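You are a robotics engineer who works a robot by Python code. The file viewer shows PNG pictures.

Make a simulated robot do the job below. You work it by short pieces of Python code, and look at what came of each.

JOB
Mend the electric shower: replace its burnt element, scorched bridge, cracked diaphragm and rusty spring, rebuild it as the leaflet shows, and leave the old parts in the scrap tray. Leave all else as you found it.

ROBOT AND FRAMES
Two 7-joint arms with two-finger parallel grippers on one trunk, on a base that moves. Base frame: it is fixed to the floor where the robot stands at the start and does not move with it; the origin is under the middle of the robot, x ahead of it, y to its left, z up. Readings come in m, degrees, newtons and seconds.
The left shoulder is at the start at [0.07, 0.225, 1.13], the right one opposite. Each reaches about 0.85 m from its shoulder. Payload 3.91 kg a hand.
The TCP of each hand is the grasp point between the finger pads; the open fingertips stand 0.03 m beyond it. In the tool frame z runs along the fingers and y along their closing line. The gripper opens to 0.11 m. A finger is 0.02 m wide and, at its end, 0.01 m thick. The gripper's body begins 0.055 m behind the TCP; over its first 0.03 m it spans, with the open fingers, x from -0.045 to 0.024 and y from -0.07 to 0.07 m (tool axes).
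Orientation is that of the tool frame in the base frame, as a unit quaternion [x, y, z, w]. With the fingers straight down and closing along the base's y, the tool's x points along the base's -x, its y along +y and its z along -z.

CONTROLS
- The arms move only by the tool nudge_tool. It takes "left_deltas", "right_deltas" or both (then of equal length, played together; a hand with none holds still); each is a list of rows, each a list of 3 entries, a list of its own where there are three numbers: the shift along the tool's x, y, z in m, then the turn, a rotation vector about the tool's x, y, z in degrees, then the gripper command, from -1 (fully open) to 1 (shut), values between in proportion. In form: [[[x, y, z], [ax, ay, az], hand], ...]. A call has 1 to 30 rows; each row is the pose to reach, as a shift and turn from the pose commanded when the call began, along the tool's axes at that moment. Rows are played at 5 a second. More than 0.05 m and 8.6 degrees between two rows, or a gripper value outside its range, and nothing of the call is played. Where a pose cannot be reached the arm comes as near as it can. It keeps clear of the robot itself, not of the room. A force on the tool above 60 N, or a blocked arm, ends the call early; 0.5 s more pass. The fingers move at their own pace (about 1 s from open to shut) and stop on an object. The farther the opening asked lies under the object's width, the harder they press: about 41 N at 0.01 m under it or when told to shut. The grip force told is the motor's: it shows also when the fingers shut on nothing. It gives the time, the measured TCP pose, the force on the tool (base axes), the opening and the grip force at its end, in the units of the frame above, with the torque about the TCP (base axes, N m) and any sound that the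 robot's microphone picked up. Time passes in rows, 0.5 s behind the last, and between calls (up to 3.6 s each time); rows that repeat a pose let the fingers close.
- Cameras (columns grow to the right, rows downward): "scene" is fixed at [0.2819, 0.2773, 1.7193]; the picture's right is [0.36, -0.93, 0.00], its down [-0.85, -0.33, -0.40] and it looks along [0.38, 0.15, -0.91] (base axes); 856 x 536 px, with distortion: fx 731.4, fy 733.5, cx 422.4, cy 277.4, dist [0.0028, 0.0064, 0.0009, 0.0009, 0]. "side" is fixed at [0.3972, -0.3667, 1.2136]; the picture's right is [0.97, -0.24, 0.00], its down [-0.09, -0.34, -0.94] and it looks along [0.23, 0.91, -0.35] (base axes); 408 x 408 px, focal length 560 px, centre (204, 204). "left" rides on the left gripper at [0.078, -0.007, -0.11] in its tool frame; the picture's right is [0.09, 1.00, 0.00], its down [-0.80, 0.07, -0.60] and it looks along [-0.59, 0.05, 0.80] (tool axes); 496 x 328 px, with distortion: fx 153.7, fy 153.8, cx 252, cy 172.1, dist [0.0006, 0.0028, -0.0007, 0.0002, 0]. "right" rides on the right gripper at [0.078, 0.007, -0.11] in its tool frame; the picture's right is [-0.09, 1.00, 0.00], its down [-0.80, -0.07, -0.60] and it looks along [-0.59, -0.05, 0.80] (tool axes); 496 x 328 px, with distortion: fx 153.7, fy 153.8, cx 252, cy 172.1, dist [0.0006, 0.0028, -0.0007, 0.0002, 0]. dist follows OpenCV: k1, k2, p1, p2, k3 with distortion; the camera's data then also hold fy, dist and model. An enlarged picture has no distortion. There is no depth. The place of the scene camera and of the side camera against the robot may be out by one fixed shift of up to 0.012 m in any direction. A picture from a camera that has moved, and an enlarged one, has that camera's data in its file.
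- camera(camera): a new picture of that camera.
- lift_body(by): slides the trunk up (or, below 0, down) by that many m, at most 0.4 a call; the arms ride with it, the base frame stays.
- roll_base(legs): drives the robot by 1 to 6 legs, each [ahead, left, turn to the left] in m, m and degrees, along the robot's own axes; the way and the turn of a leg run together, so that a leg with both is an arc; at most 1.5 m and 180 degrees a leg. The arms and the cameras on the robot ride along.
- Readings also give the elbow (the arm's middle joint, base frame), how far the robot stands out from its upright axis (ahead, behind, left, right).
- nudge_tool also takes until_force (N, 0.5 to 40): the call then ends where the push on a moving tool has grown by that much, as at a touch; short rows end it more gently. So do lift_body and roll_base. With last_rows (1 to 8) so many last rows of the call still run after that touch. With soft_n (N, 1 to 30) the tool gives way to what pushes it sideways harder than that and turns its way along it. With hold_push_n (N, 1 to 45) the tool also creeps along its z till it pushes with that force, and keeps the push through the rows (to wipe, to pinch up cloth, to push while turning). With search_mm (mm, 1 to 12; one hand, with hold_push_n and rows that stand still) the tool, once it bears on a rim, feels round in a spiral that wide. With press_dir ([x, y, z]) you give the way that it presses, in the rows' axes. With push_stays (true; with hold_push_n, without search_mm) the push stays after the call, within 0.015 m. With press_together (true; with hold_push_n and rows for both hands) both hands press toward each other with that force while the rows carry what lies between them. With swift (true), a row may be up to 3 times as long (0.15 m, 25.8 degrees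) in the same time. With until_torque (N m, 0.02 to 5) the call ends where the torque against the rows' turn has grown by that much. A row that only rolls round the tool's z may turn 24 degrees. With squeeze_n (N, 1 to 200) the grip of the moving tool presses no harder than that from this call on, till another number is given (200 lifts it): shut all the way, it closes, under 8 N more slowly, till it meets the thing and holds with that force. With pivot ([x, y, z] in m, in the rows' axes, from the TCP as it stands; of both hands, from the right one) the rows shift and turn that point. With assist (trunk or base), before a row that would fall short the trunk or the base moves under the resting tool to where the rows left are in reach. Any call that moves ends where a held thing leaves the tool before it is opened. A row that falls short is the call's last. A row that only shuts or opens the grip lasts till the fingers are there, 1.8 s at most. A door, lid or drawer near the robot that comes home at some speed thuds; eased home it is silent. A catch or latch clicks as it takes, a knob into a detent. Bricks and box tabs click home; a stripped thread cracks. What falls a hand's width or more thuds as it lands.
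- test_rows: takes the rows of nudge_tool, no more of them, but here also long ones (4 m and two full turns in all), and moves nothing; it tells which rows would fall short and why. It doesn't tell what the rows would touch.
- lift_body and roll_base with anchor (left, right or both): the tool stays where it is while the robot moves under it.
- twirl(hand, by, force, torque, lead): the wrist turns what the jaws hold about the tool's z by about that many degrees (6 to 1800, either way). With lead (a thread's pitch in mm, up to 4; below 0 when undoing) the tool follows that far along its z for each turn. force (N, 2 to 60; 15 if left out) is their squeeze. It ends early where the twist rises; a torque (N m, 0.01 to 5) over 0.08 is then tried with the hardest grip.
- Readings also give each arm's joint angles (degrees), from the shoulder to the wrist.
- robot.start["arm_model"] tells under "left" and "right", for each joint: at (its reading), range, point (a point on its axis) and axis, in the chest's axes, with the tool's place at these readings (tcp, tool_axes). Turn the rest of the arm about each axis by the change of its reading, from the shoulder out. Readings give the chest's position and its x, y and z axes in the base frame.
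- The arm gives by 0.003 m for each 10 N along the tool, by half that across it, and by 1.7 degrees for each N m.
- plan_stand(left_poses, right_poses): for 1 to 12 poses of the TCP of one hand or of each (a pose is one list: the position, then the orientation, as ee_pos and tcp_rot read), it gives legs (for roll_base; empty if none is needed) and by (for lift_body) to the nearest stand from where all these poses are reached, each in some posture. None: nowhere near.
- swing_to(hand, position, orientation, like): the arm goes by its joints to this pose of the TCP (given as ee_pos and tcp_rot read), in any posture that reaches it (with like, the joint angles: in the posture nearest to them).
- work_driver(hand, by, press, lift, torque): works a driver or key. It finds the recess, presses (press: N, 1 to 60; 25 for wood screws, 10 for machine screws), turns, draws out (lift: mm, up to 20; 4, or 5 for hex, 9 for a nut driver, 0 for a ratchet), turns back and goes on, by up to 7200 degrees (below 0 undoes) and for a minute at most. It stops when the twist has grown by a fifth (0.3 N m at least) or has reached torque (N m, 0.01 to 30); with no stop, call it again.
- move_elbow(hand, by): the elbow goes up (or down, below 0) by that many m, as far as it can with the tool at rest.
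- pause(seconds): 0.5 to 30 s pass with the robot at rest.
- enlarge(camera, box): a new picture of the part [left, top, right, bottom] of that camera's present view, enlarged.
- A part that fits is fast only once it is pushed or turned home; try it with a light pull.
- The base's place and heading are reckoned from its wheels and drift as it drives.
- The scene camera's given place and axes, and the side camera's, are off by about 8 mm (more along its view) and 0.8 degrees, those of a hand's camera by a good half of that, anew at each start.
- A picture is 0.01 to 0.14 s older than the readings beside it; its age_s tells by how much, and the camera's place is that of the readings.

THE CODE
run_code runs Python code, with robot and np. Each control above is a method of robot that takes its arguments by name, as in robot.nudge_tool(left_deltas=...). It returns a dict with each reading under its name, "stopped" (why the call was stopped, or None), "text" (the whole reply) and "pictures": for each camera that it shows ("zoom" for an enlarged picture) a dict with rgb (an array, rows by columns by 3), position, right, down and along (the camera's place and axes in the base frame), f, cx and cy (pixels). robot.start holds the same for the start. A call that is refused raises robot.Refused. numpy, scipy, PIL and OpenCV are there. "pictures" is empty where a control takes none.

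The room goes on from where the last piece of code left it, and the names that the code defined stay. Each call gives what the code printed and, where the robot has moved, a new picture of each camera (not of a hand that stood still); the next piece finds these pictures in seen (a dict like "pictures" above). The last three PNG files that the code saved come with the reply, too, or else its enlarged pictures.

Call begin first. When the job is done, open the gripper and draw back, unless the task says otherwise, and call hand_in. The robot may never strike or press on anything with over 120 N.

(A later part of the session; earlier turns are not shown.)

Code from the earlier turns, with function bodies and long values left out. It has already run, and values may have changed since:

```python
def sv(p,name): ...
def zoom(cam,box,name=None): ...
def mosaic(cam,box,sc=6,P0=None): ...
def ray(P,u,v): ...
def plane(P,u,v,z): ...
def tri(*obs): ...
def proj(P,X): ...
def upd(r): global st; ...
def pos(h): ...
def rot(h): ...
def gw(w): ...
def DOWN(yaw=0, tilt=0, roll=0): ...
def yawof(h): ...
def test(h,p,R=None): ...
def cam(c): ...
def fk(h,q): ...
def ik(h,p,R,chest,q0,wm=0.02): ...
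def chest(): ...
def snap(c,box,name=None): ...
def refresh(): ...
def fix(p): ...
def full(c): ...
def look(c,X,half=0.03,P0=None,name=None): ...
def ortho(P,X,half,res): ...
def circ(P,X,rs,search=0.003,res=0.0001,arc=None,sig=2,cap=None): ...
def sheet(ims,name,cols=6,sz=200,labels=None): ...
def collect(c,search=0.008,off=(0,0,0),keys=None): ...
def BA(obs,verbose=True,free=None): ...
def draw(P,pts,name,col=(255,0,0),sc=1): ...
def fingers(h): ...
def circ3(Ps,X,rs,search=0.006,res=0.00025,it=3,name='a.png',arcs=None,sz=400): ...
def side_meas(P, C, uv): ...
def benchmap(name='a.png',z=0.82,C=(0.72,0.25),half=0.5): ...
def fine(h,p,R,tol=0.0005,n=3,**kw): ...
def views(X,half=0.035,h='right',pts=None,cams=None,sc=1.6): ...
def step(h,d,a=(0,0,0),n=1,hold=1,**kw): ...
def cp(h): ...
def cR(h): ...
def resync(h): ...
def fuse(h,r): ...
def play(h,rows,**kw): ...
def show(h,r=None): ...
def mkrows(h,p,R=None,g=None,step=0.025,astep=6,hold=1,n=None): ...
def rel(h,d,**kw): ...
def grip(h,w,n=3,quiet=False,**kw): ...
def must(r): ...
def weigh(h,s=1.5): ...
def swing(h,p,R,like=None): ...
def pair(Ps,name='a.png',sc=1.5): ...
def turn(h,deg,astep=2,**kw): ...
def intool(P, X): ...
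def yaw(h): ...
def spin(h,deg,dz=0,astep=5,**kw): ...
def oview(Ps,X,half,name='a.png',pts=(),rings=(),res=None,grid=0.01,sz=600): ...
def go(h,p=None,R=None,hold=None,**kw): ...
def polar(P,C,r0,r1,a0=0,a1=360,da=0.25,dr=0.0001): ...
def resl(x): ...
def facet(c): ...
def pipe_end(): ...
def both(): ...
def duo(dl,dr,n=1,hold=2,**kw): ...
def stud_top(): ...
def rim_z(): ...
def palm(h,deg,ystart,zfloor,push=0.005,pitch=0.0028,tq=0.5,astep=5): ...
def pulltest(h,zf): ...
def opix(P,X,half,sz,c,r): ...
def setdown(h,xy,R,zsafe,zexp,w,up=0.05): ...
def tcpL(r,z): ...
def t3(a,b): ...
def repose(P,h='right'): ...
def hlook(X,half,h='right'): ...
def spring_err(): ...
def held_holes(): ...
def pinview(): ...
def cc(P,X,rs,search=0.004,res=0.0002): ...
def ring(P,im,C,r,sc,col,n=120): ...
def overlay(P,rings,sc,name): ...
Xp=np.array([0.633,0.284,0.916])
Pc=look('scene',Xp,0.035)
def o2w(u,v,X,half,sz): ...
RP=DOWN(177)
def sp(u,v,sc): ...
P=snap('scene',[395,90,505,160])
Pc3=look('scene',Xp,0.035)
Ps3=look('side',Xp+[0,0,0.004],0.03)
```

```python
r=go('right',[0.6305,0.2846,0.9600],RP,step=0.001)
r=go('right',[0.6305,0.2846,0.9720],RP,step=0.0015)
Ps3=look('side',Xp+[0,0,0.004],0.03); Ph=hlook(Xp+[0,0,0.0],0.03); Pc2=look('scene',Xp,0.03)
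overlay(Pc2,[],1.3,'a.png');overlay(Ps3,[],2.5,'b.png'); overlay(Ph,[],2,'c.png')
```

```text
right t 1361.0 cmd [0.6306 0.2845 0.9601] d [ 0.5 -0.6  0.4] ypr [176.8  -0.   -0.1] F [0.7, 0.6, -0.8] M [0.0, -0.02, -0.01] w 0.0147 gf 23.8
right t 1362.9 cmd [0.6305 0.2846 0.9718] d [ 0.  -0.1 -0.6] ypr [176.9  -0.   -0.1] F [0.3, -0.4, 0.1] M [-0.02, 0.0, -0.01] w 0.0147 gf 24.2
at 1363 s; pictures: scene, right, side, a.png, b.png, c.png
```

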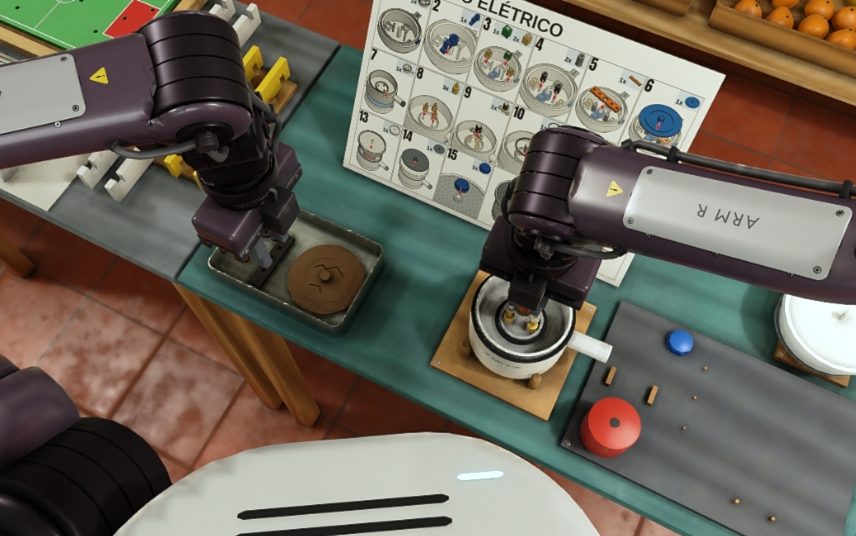

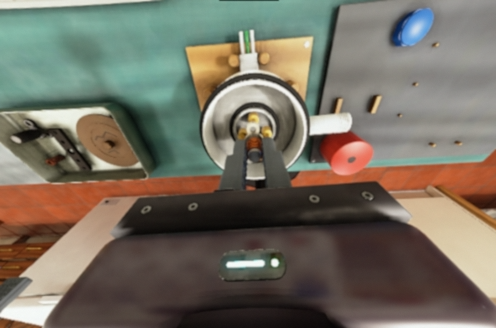

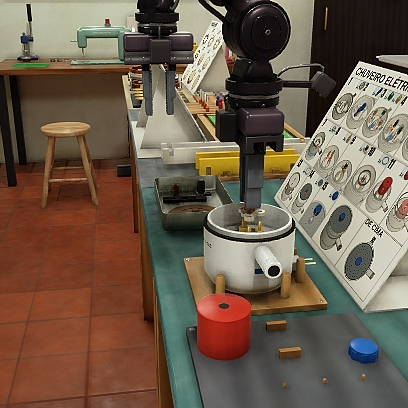

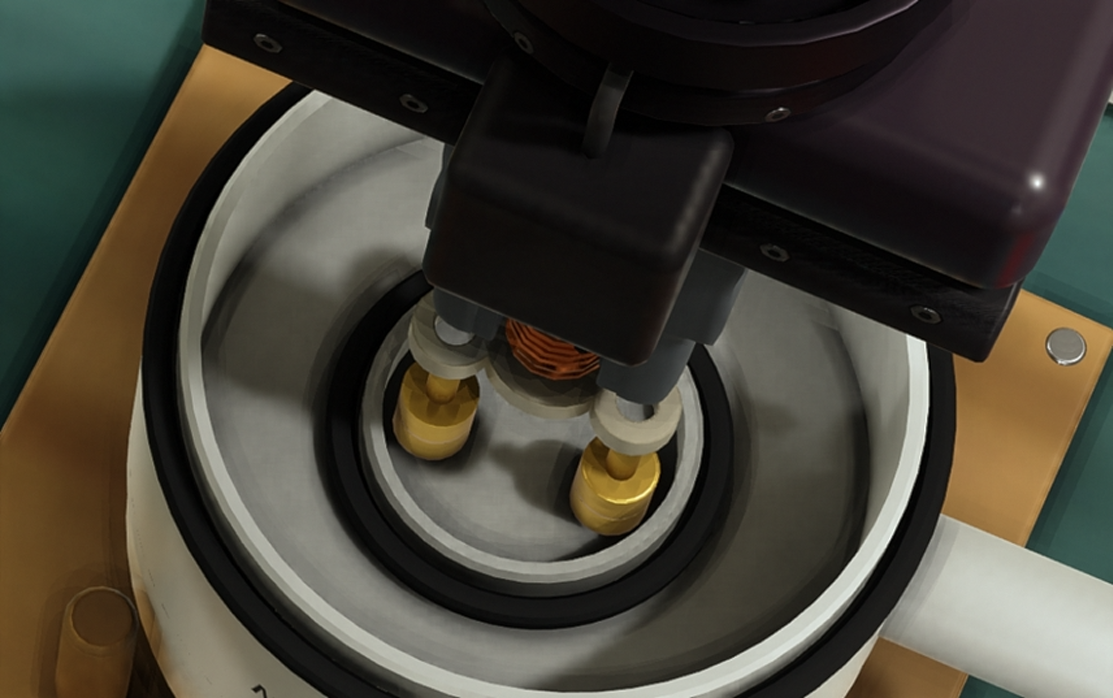

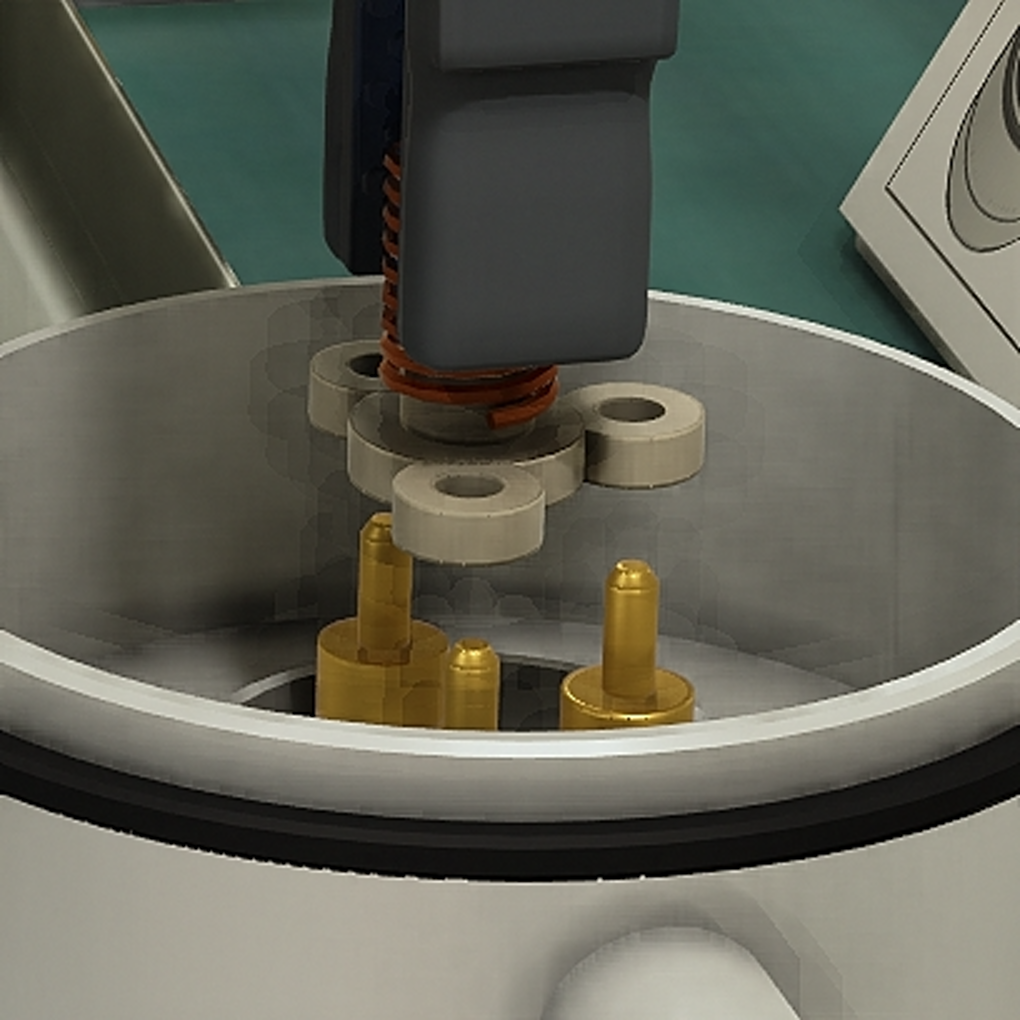

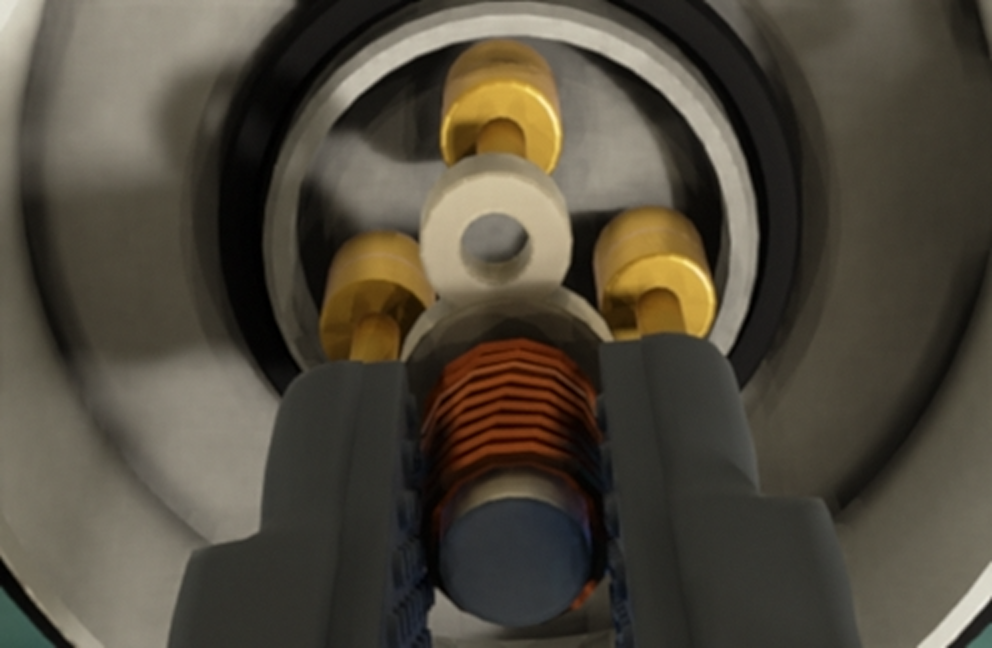

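```python
import re
def heard(r):
    m=re.search(r'heard: (.*)',r['text']); return m.group(1) if m else ''
def Fz(r):
    for k in r:
        if 'right' in k and 'force' in k and 'grip' not in k: return np.array(r[k])
print([k for k in r if k not in('text','pictures')][:60])
def presspin(xy,zmin=0.9590,z0=0.9640):
    S=[]
    go('right',[*xy,0.9700],RP,step=0.005,quiet=True)
    r=go('right',[*xy,z0+0.001],RP,step=0.001,hold=2)
    z=z0
    while z>=zmin-1e-6:
        r=go('right',[*xy,z],RP,step=0.0005,hold=1)
        if heard(r): S.append(heard(r))
        if 'snap' in heard(r): break
        z-=0.0007
    r=go('right',[*xy,0.970],RP,step=0.004)
    if heard(r): S.append(heard(r))
    return S
print(presspin((0.6452,0.2838)))
```

```text
['stopped', 'time_s', 'left_ee_pos', 'left_tcp_rot', 'left_force', 'left_moment', 'left_grip_width', 'left_gripper_force', 'left_joint angles', 'left_elbow', 'right_ee_pos', 'right_tcp_rot', 'right_force', 'right_moment', 'right_grip_width', 'right_gripper_force', 'right_joint angles', 'right_elbow', "right joints allow a turn about the tool's z of", 'trunk travel left (down, up)', 'robot x, y, heading', 'stands out', 'chest position', 'chest axes']
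right t 1365.5 cmd [0.6455 0.2838 0.965 ] d [ 1.2 -0.1  0. ] ypr [176.9  -0.   -0.1] F [0.0, -0.1, -1.3] M [0.0, -0.01, 0.01] w 0.0147 gf 23.5
right t 1366.7 cmd [0.6452 0.2838 0.9638] d [ 0.2  0.1 -0.7] ypr [176.9  -0.   -0.1] F [-0.7, -0.3, -0.6] M [0.0, -0.01, -0.01] w 0.0147 gf 23.8
right t 1367.3 cmd [0.6454 0.2835 0.9635] d [ 0.7 -1.1  1. ] ypr [176.9  -0.   -0.1] F [0.2, 0.6, -0.4] M [0.0, -0.03, 0.01] w 0.0147 gf 23.3
right t 1368.0 cmd [0.6453 0.2839 0.9628] d [0.2 0.2 0.9] ypr [176.8  -0.   -0.1] F [0.1, 0.4, -1.0] M [0.03, -0.03, -0.01] w 0.0147 gf 23.5
right t 1368.7 cmd [0.6454 0.2841 0.9619] d [0.8 1.1 0.2] ypr [176.8  -0.   -0.1] F [-0.3, -0.3, 0.6] M [0.01, -0.01, -0.01] w 0.0147 gf 23.9
right t 1369.4 cmd [0.6452 0.2838 0.9612] d [1.1 1.6 1. ] ypr [177.3   0.1   0.1] F [0.6, 0.0, 3.1] M [0.0, -0.02, 0.03] w 0.0147 gf 24.1
   > heard: snap
right t 1370.4 cmd [0.6451 0.2839 0.9699] d [-0.6  0.6 -0.2] ypr [177.3   0.1   0.1] F [-0.3, 0.0, 0.4] M [0.01, 0.03, 0.01] w 0.0147 gf 23.4
['snap']
at 1370 s; pictures: scene, right, side
```

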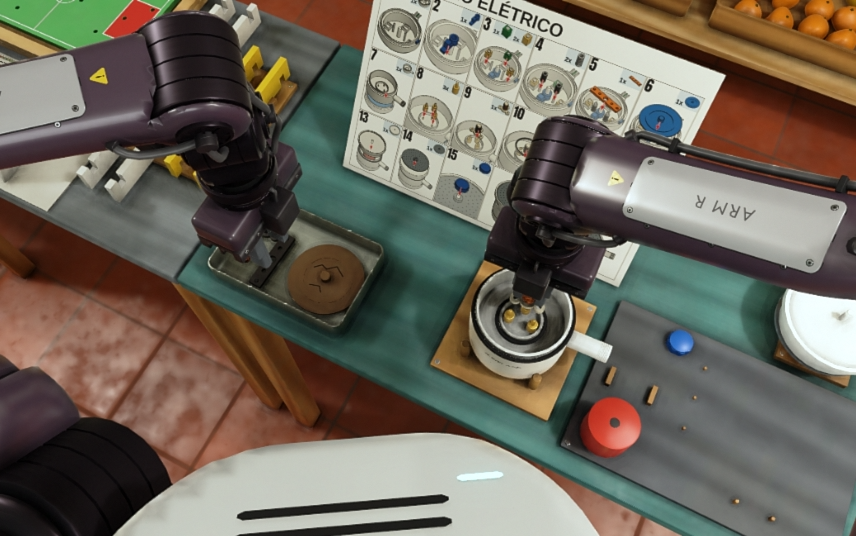

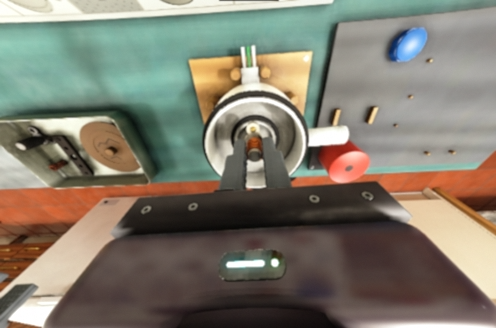

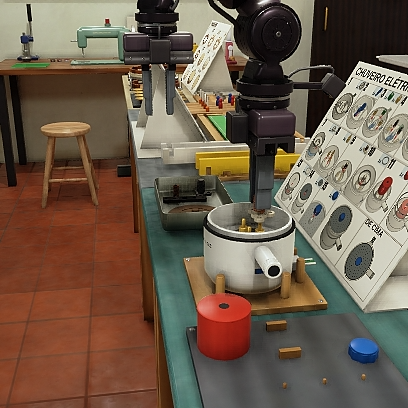

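```python
print(presspin((0.6271,0.2993),z0=0.9628))
print(presspin((0.6256,0.2697),z0=0.9628))
```

```text
right t 1373.6 cmd [0.6271 0.2992 0.9639] d [ 0.2 -0.2  0.4] ypr [177.4   0.1   0.1] F [0.4, 0.0, -0.9] M [0.01, 0.01, 0.03] w 0.0147 gf 23.6
right t 1374.5 cmd [0.627  0.2995 0.9626] d [-0.5  0.9 -0.9] ypr [176.8   0.    0.2] F [0.7, -0.1, -1.0] M [-0.04, 0.01, -0.03] w 0.0147 gf 23.4
right t 1375.2 cmd [0.627  0.2995 0.962 ] d [-0.2  0.8 -0.5] ypr [176.9   0.    0.1] F [-0.5, 0.1, 1.6] M [-0.02, 0.02, -0.02] w 0.0147 gf 23.8
   > heard: snap
right t 1376.2 cmd [0.6272 0.2993 0.9701] d [ 0.6 -0.2  0.6] ypr [176.9   0.    0.2] F [0.2, 0.0, 0.0] M [-0.01, 0.01, 0.0] w 0.0147 gf 23.7
['snap']
right t 1379.6 cmd [0.6257 0.2697 0.9639] d [0.2 0.1 0.3] ypr [176.9   0.    0.2] F [0.6, -0.5, -0.4] M [0.0, -0.04, 0.04] w 0.0147 gf 23.6
right t 1380.5 cmd [0.6255 0.2698 0.9628] d [-0.4  0.2 -0.1] ypr [176.9   0.    0.2] F [-0.6, 0.0, -0.6] M [0.02, 0.01, -0.02] w 0.0147 gf 24.1
right t 1381.2 cmd [0.6256 0.2697 0.9623] d [0.  0.  0.6] ypr [176.9   0.    0.2] F [-0.6, -0.5, -0.3] M [-0.03, -0.04, 0.0] w 0.0147 gf 23.6
right t 1381.9 cmd [0.6259 0.2697 0.9617] d [ 1.  -0.2  1.2] ypr [176.8   0.    0.2] F [0.5, -1.2, 1.7] M [-0.01, 0.03, 0.0] w 0.0147 gf 24.1
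right t 1382.8 cmd [0.6256 0.2697 0.9607] d [ 1.2 -0.5  2.1] ypr [177.1  -0.1  -0.2] F [0.3, 0.3, 6.8] M [0.0, 0.01, -0.01] w 0.0147 gf 23.6
   > heard: snap
right t 1383.7 cmd [0.6255 0.2695 0.97  ] d [-0.6 -1.   0.2] ypr [177.3   0.    0. ] F [0.6, 0.4, -0.1] M [0.0, -0.03, 0.04] w 0.0147 gf 23.7
['snap']
at 1384 s; pictures: scene, right, side
```

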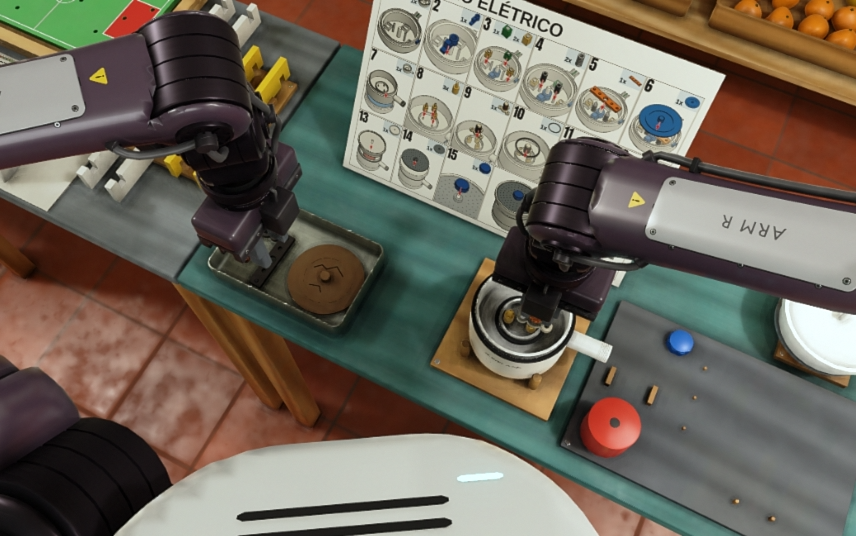

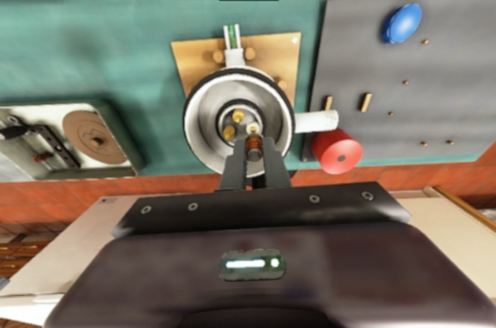

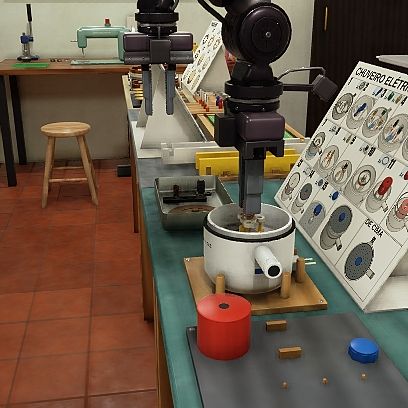

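```python
r=go('right',[0.6307,0.2846,0.9700],RP,step=0.004)
r=go('right',[0.6307,0.2846,0.9640],RP,step=0.0015,hold=2)
def three():
    global Ps3,Ph,Pc2
    Ps3=look('side',Xp+[0,0,0.004],0.03); Ph=hlook(Xp+[0,0,0.0],0.03); Pc2=look('scene',Xp,0.03)
    overlay(Pc2,[],1.3,'a.png');overlay(Ps3,[],2.5,'b.png'); overlay(Ph,[],2,'c.png')
three()
```

```text
right t 1385.0 cmd [0.6307 0.2847 0.9702] d [-0.2  0.6  0.7] ypr [177.3   0.    0. ] F [-0.2, -0.2, -1.3] M [0.02, 0.03, 0.01] w 0.0147 gf 23.7
right t 1386.5 cmd [0.6308 0.2845 0.964 ] d [ 0.2 -0.5  0.2] ypr [177.3  -0.   -0.1] F [0.6, 0.3, -0.4] M [-0.01, 0.01, -0.01] w 0.0147 gf 23.2
at 1387 s; pictures: scene, right, side, a.png, b.png, c.png
```

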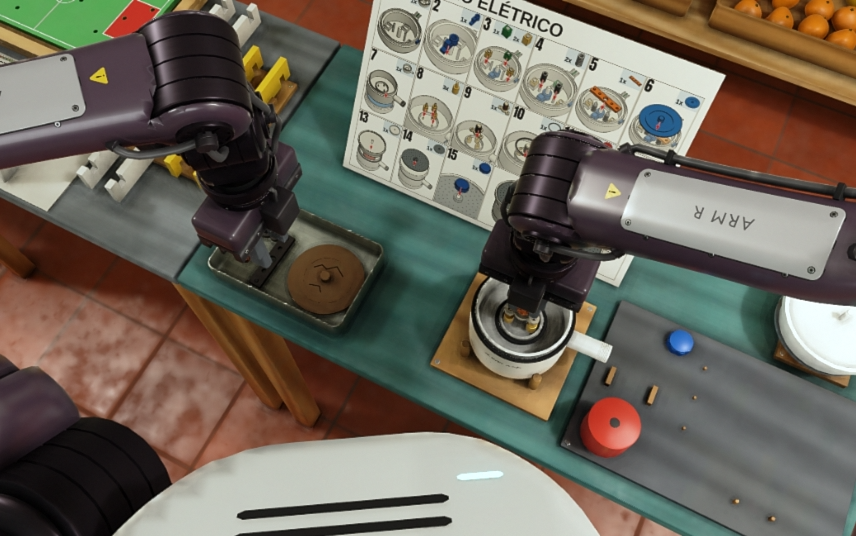

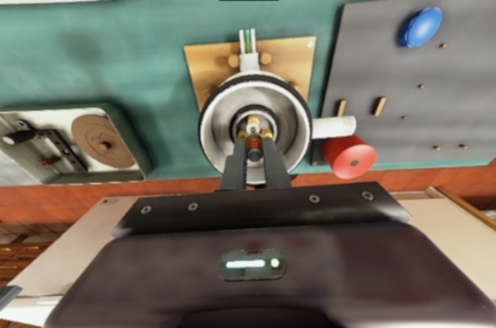

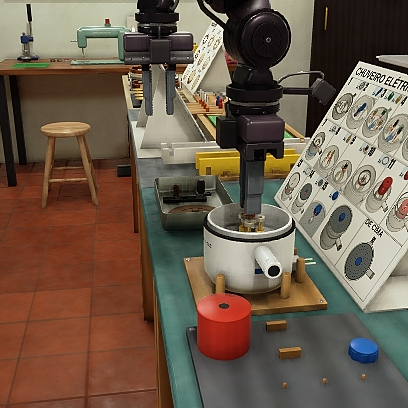

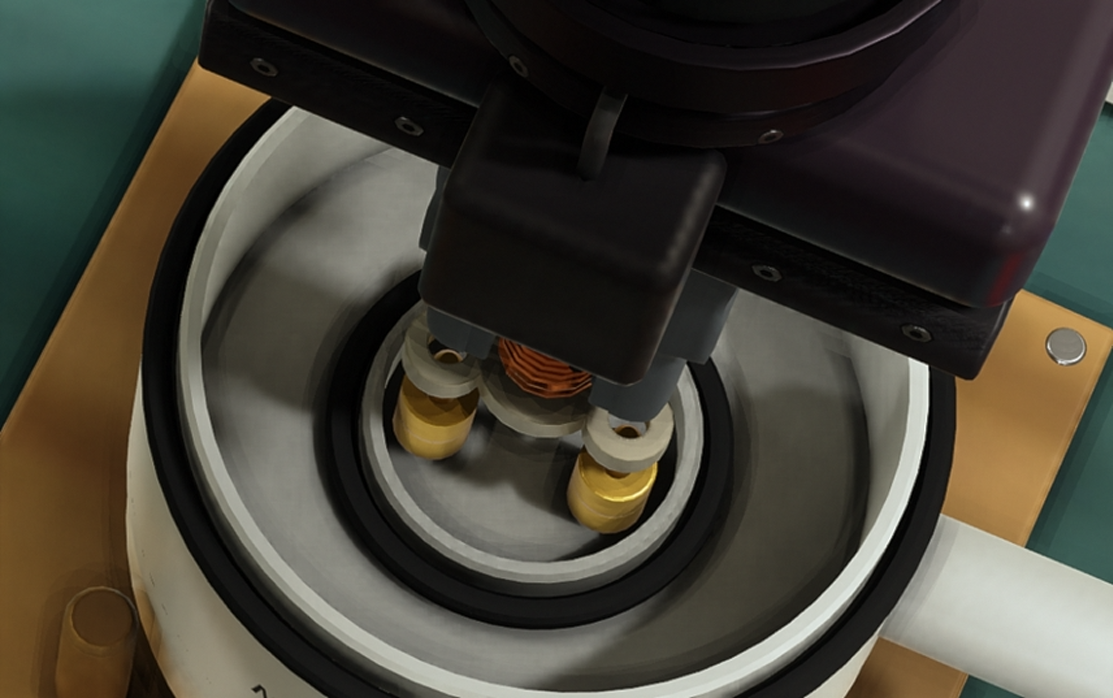

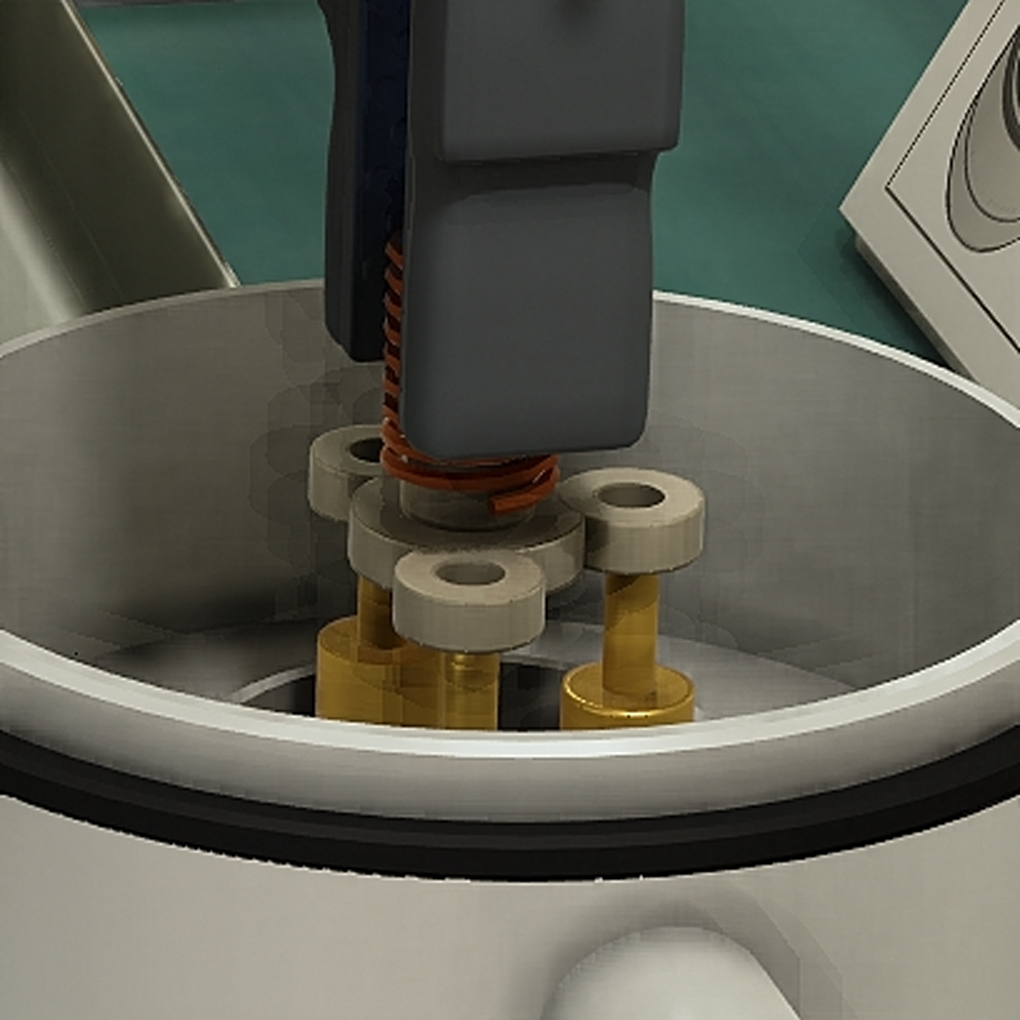

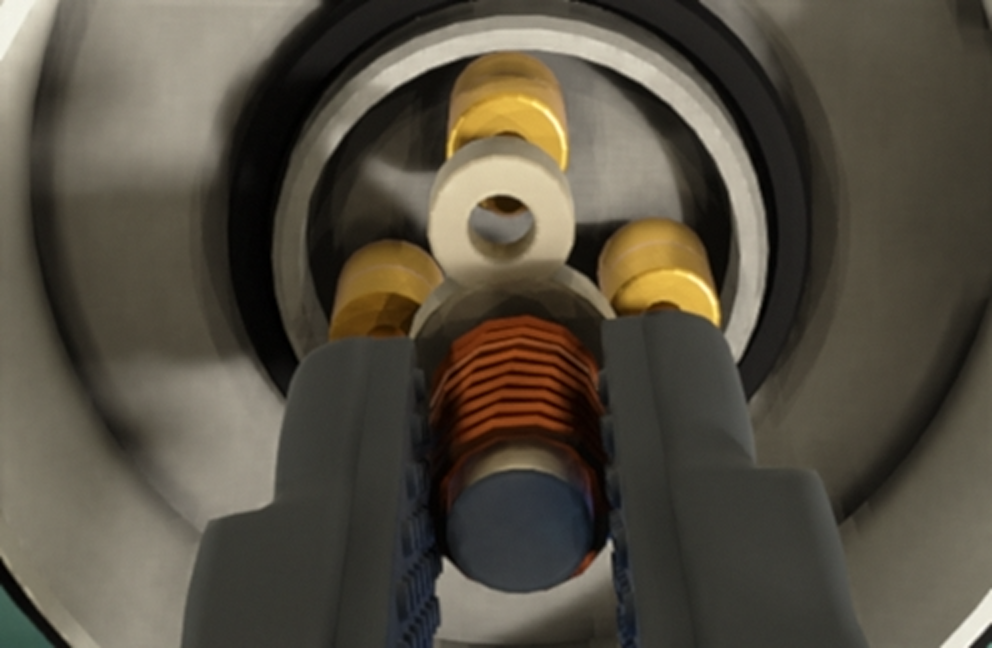

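```python
r=go('right',[0.6309,0.2840,0.9595],RP,step=0.0012)
three()
```

```text
right t 1387.6 cmd [0.6311 0.2841 0.9593] d [ 0.6  0.4 -0.6] ypr [177.3  -0.   -0.1] F [0.3, 0.7, -0.9] M [0.01, -0.04, 0.0] w 0.0147 gf 24.1
at 1388 s; pictures: scene, right, side, a.png, b.png, c.png
```

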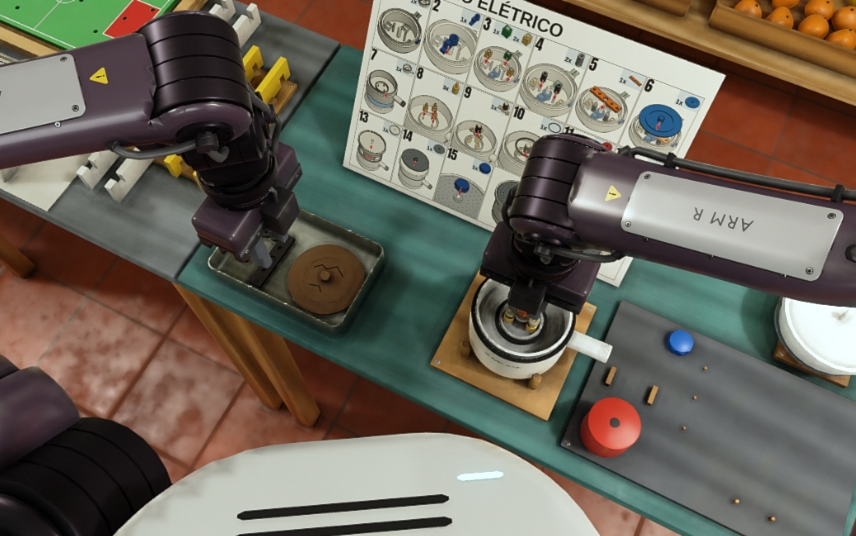

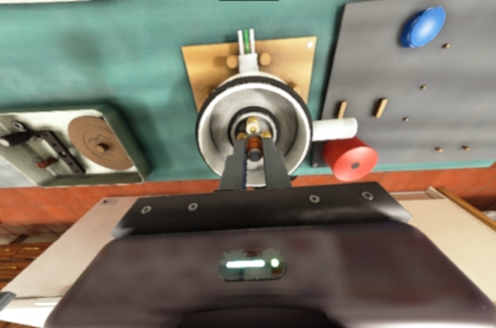

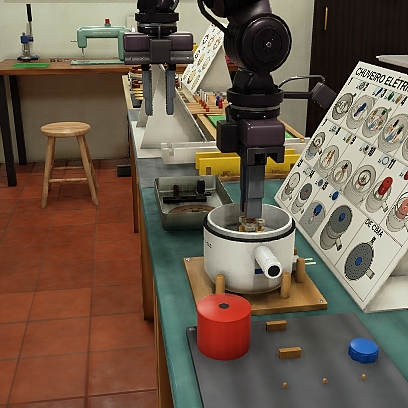

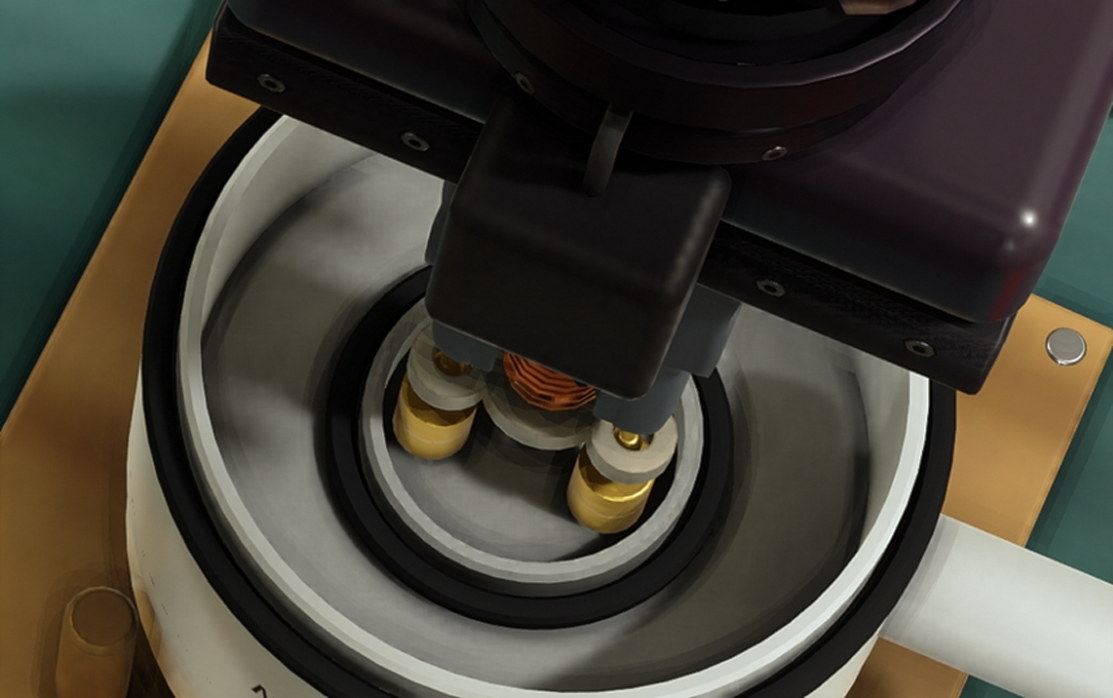

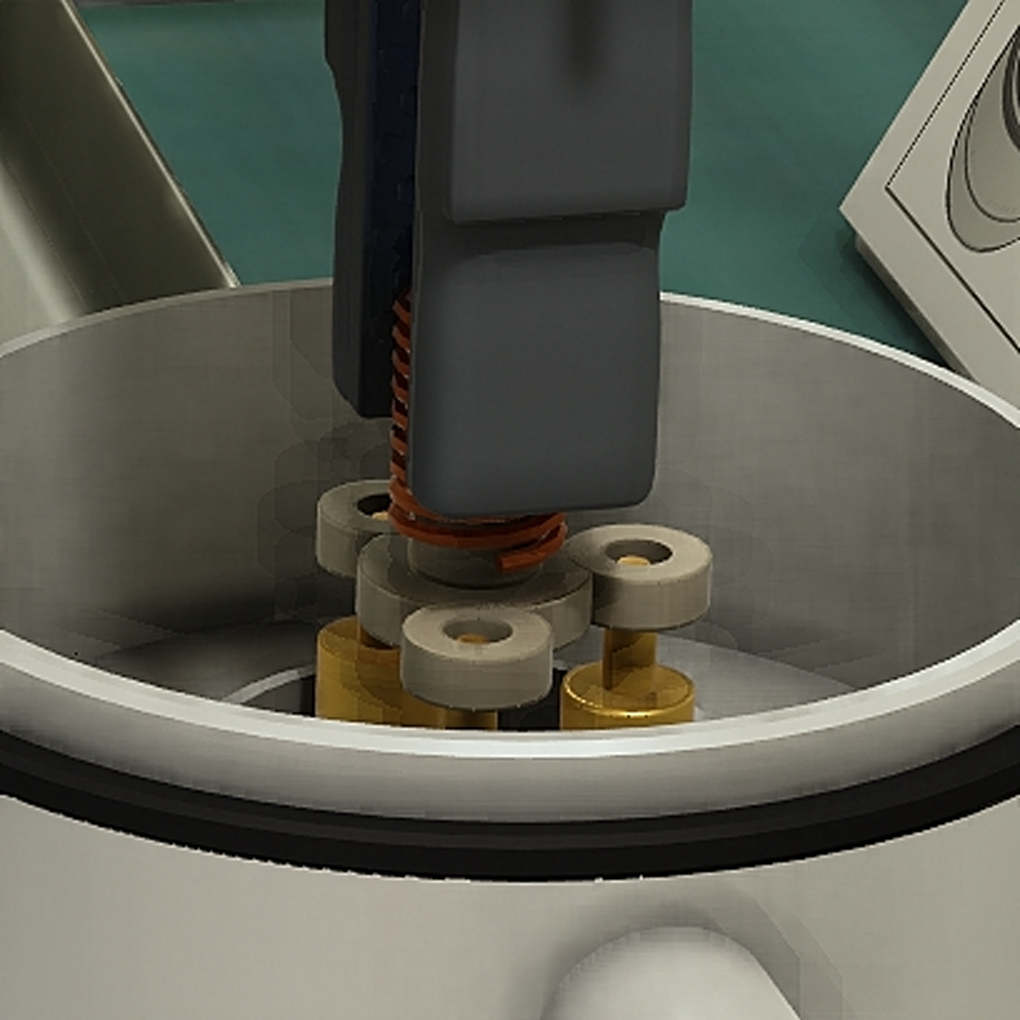

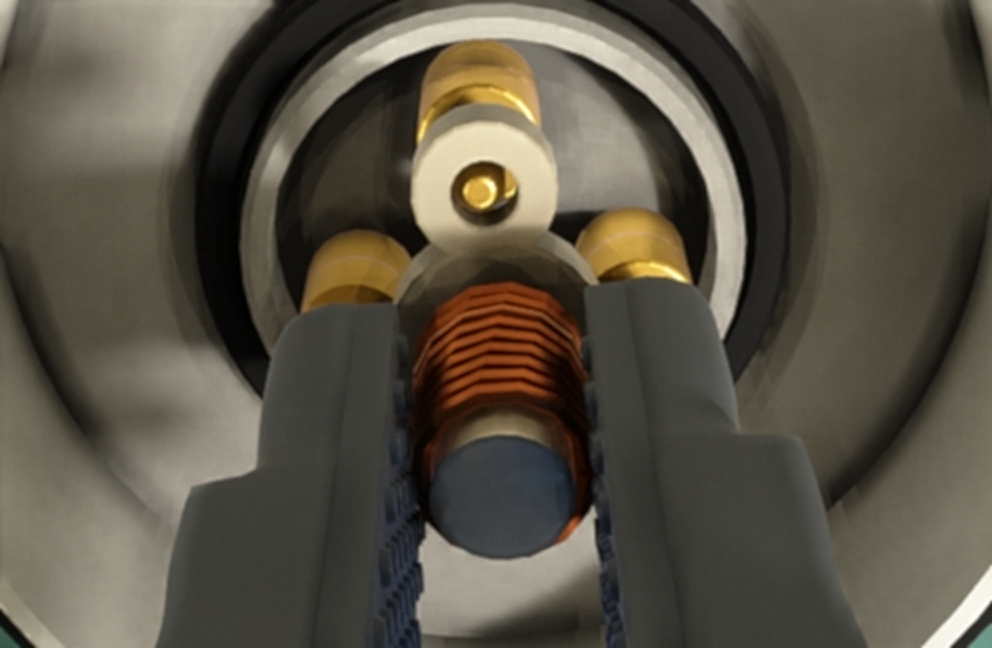

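```python
g=1-2*0.026/0.11
r=robot.nudge_tool(right_deltas=[[[0,0,0],[0,0,0],g]]*3)
print(r['stopped'],heard(r),r['right_grip_width'],r['right_force'])
r=go('right',[0.6309,0.2840,0.985],RP,step=0.004,w=0.026)
three()
```

```text
None  0.0259 [0.3, 0.4, -0.1]
right t 1390.5 cmd [0.6308 0.2839 0.9851] d [-0.2 -0.2  0.4] ypr [177.3  -0.   -0.1] F [-0.6, -0.2, 0.4] M [0.02, -0.02, -0.02] w 0.0259 gf 0.0
at 1391 s; pictures: scene, right, side, a.png, b.png, c.png
```

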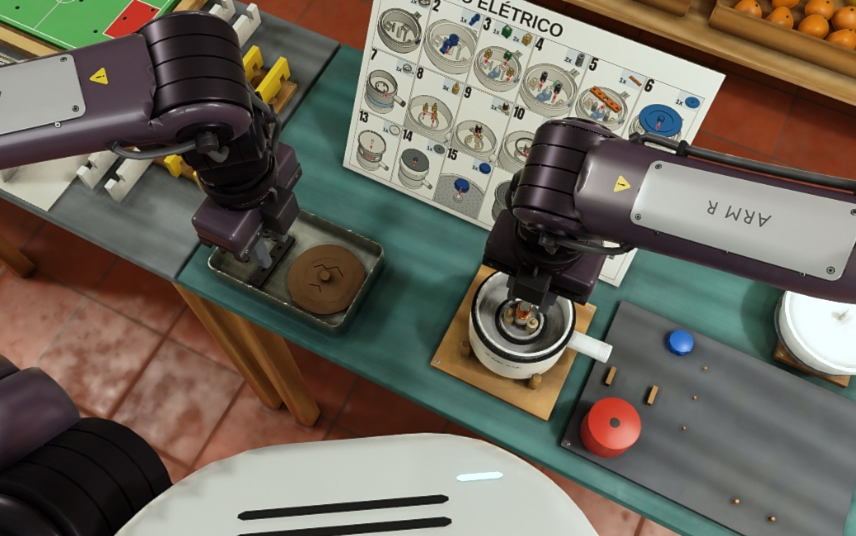

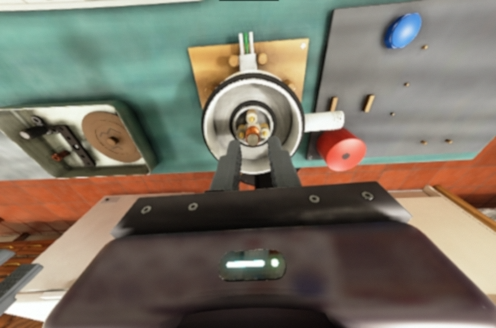

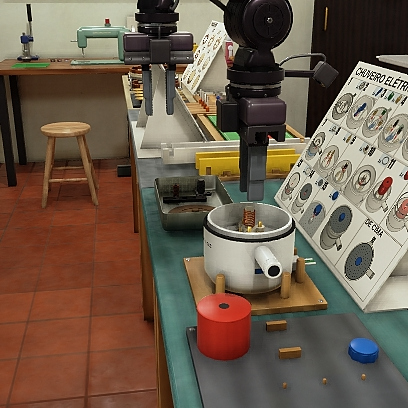

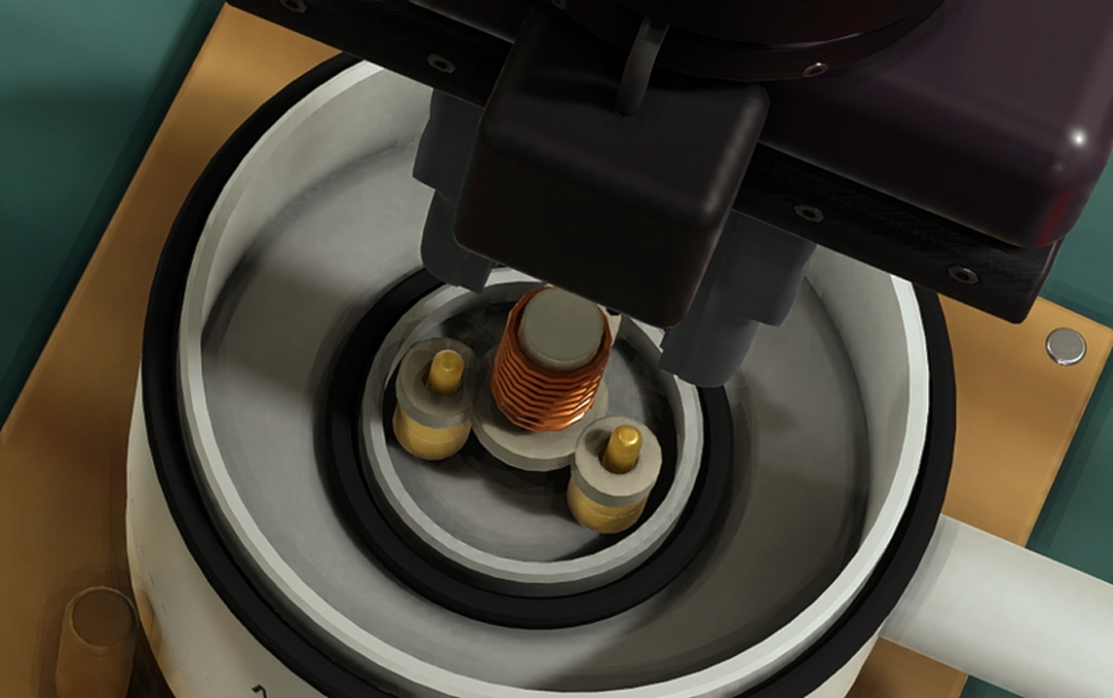

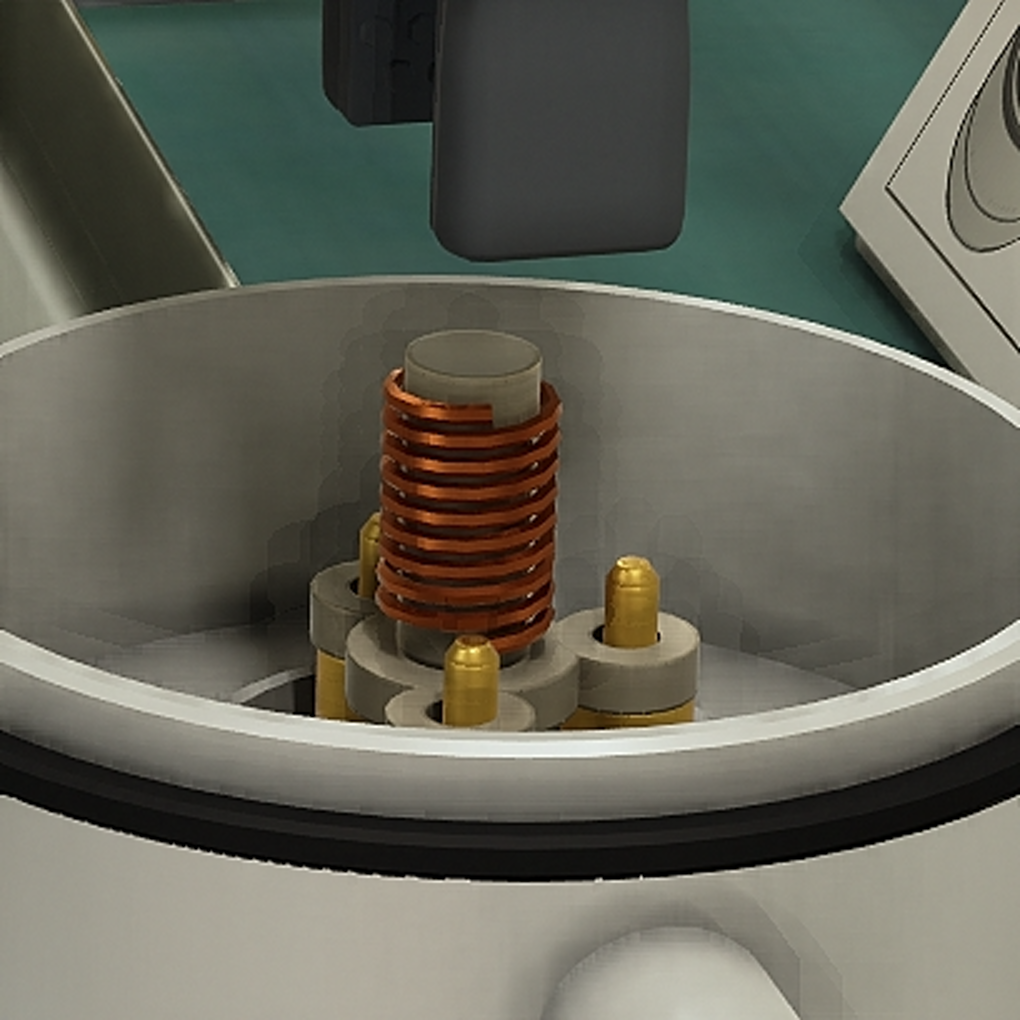

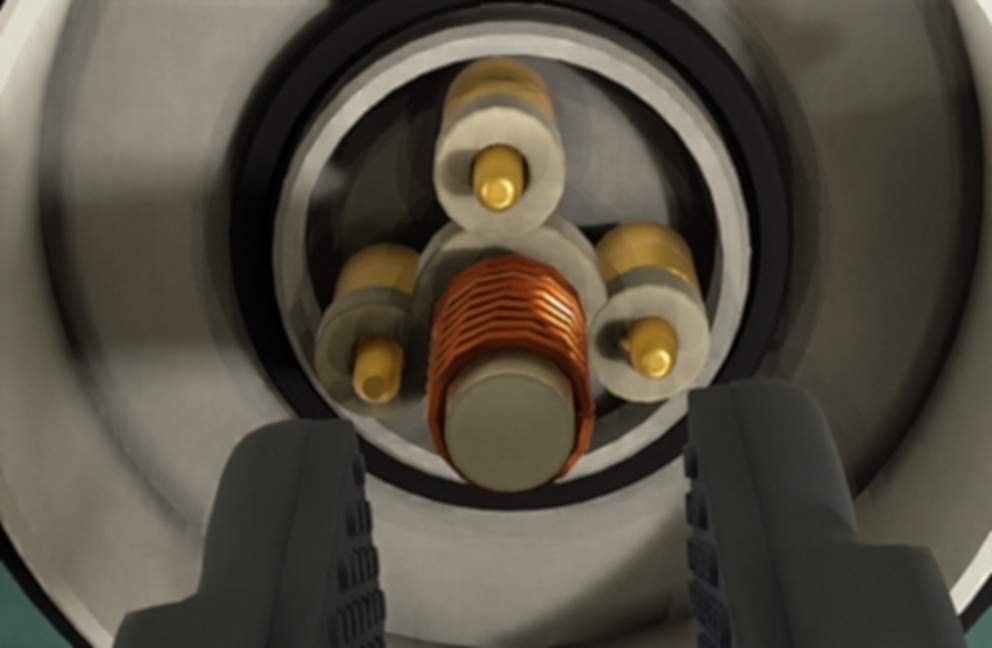

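```python
for z in (0.935,0.936,0.937):
    print(z,cc(Ps3,[0.630,0.285,z],[0.006],res=0.0001),cc(Ph,[0.630,0.285,z],[0.006],res=0.0001))
r=go('right',[0.60,0.20,1.0],DOWN(130),step=0.02,astep=8,w=0.072)
RC=DOWN(85.5)
r=go('right',[0.5559,0.1449,0.95],RC,step=0.015,astep=8,w=0.076)
Pc=look('scene',np.array([0.63,0.285,0.91]),0.07)
print('lip',cc(Pc,[0.630,0.285,0.923],[0.0525,0.053,0.0535]))
Xu=np.array([0.5559,0.1449,0.8786])
Pu=hlook(Xu,0.045); Pus=look('side',Xu-[0,0,0.02],0.05)
for z in (0.8776,0.8786,0.8796):
    print(z,cc(Pu,[0.5559,0.1449,z],[0.0055,0.006,0.0065],res=0.0001),cc(Pus,[0.5559,0.1449,z],[0.0055,0.006,0.0065],res=0.0001))
overlay(Pu,[],2,'a.png');overlay(Pus,[],2,'b.png');overlay(Pc,[],1.3,'c.png')
```

```text
0.935 (array([0.6293, 0.2859, 0.935 ]), 0.006, 0.6) (array([0.6297, 0.2849, 0.935 ]), 0.006, 0.72)
0.936 (array([0.6285, 0.2835, 0.936 ]), 0.006, 0.59) (array([0.6302, 0.2848, 0.936 ]), 0.006, 0.72)
0.937 (array([0.6276, 0.281 , 0.937 ]), 0.006, 0.58) (array([0.6306, 0.2848, 0.937 ]), 0.006, 0.72)
right t 1392.4 cmd [0.6    0.1997 0.9998] d [ 0.  -1.4 -0.9] ypr [129.9   0.   -0.3] F [-0.3, -0.4, -0.6] M [-0.04, 0.01, 0.04] w 0.0719 gf 0.1
right t 1394.3 cmd [0.5557 0.1452 0.95  ] d [-0.6  1.1 -0.1] ypr [85.5 -0.2 -0.1] F [0.0, 0.1, -0.2] M [0.01, -0.01, 0.0] w 0.0759 gf 0.1
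lip (array([0.6296, 0.2842, 0.923 ]), 0.053, 0.83)
0.8776 (array([0.5554, 0.1445, 0.8776]), 0.006, 0.85) (array([0.5553, 0.1456, 0.8776]), 0.006, 1.05)
0.8786 (array([0.5553, 0.1441, 0.8786]), 0.006, 0.84) (array([0.5548, 0.144 , 0.8786]), 0.006, 1.04)
0.8796 (array([0.5553, 0.1437, 0.8796]), 0.006, 0.83) (array([0.5543, 0.1425, 0.8796]), 0.006, 1.04)
at 1394 s; pictures: scene, right, side, a.png, b.png, c.png
```

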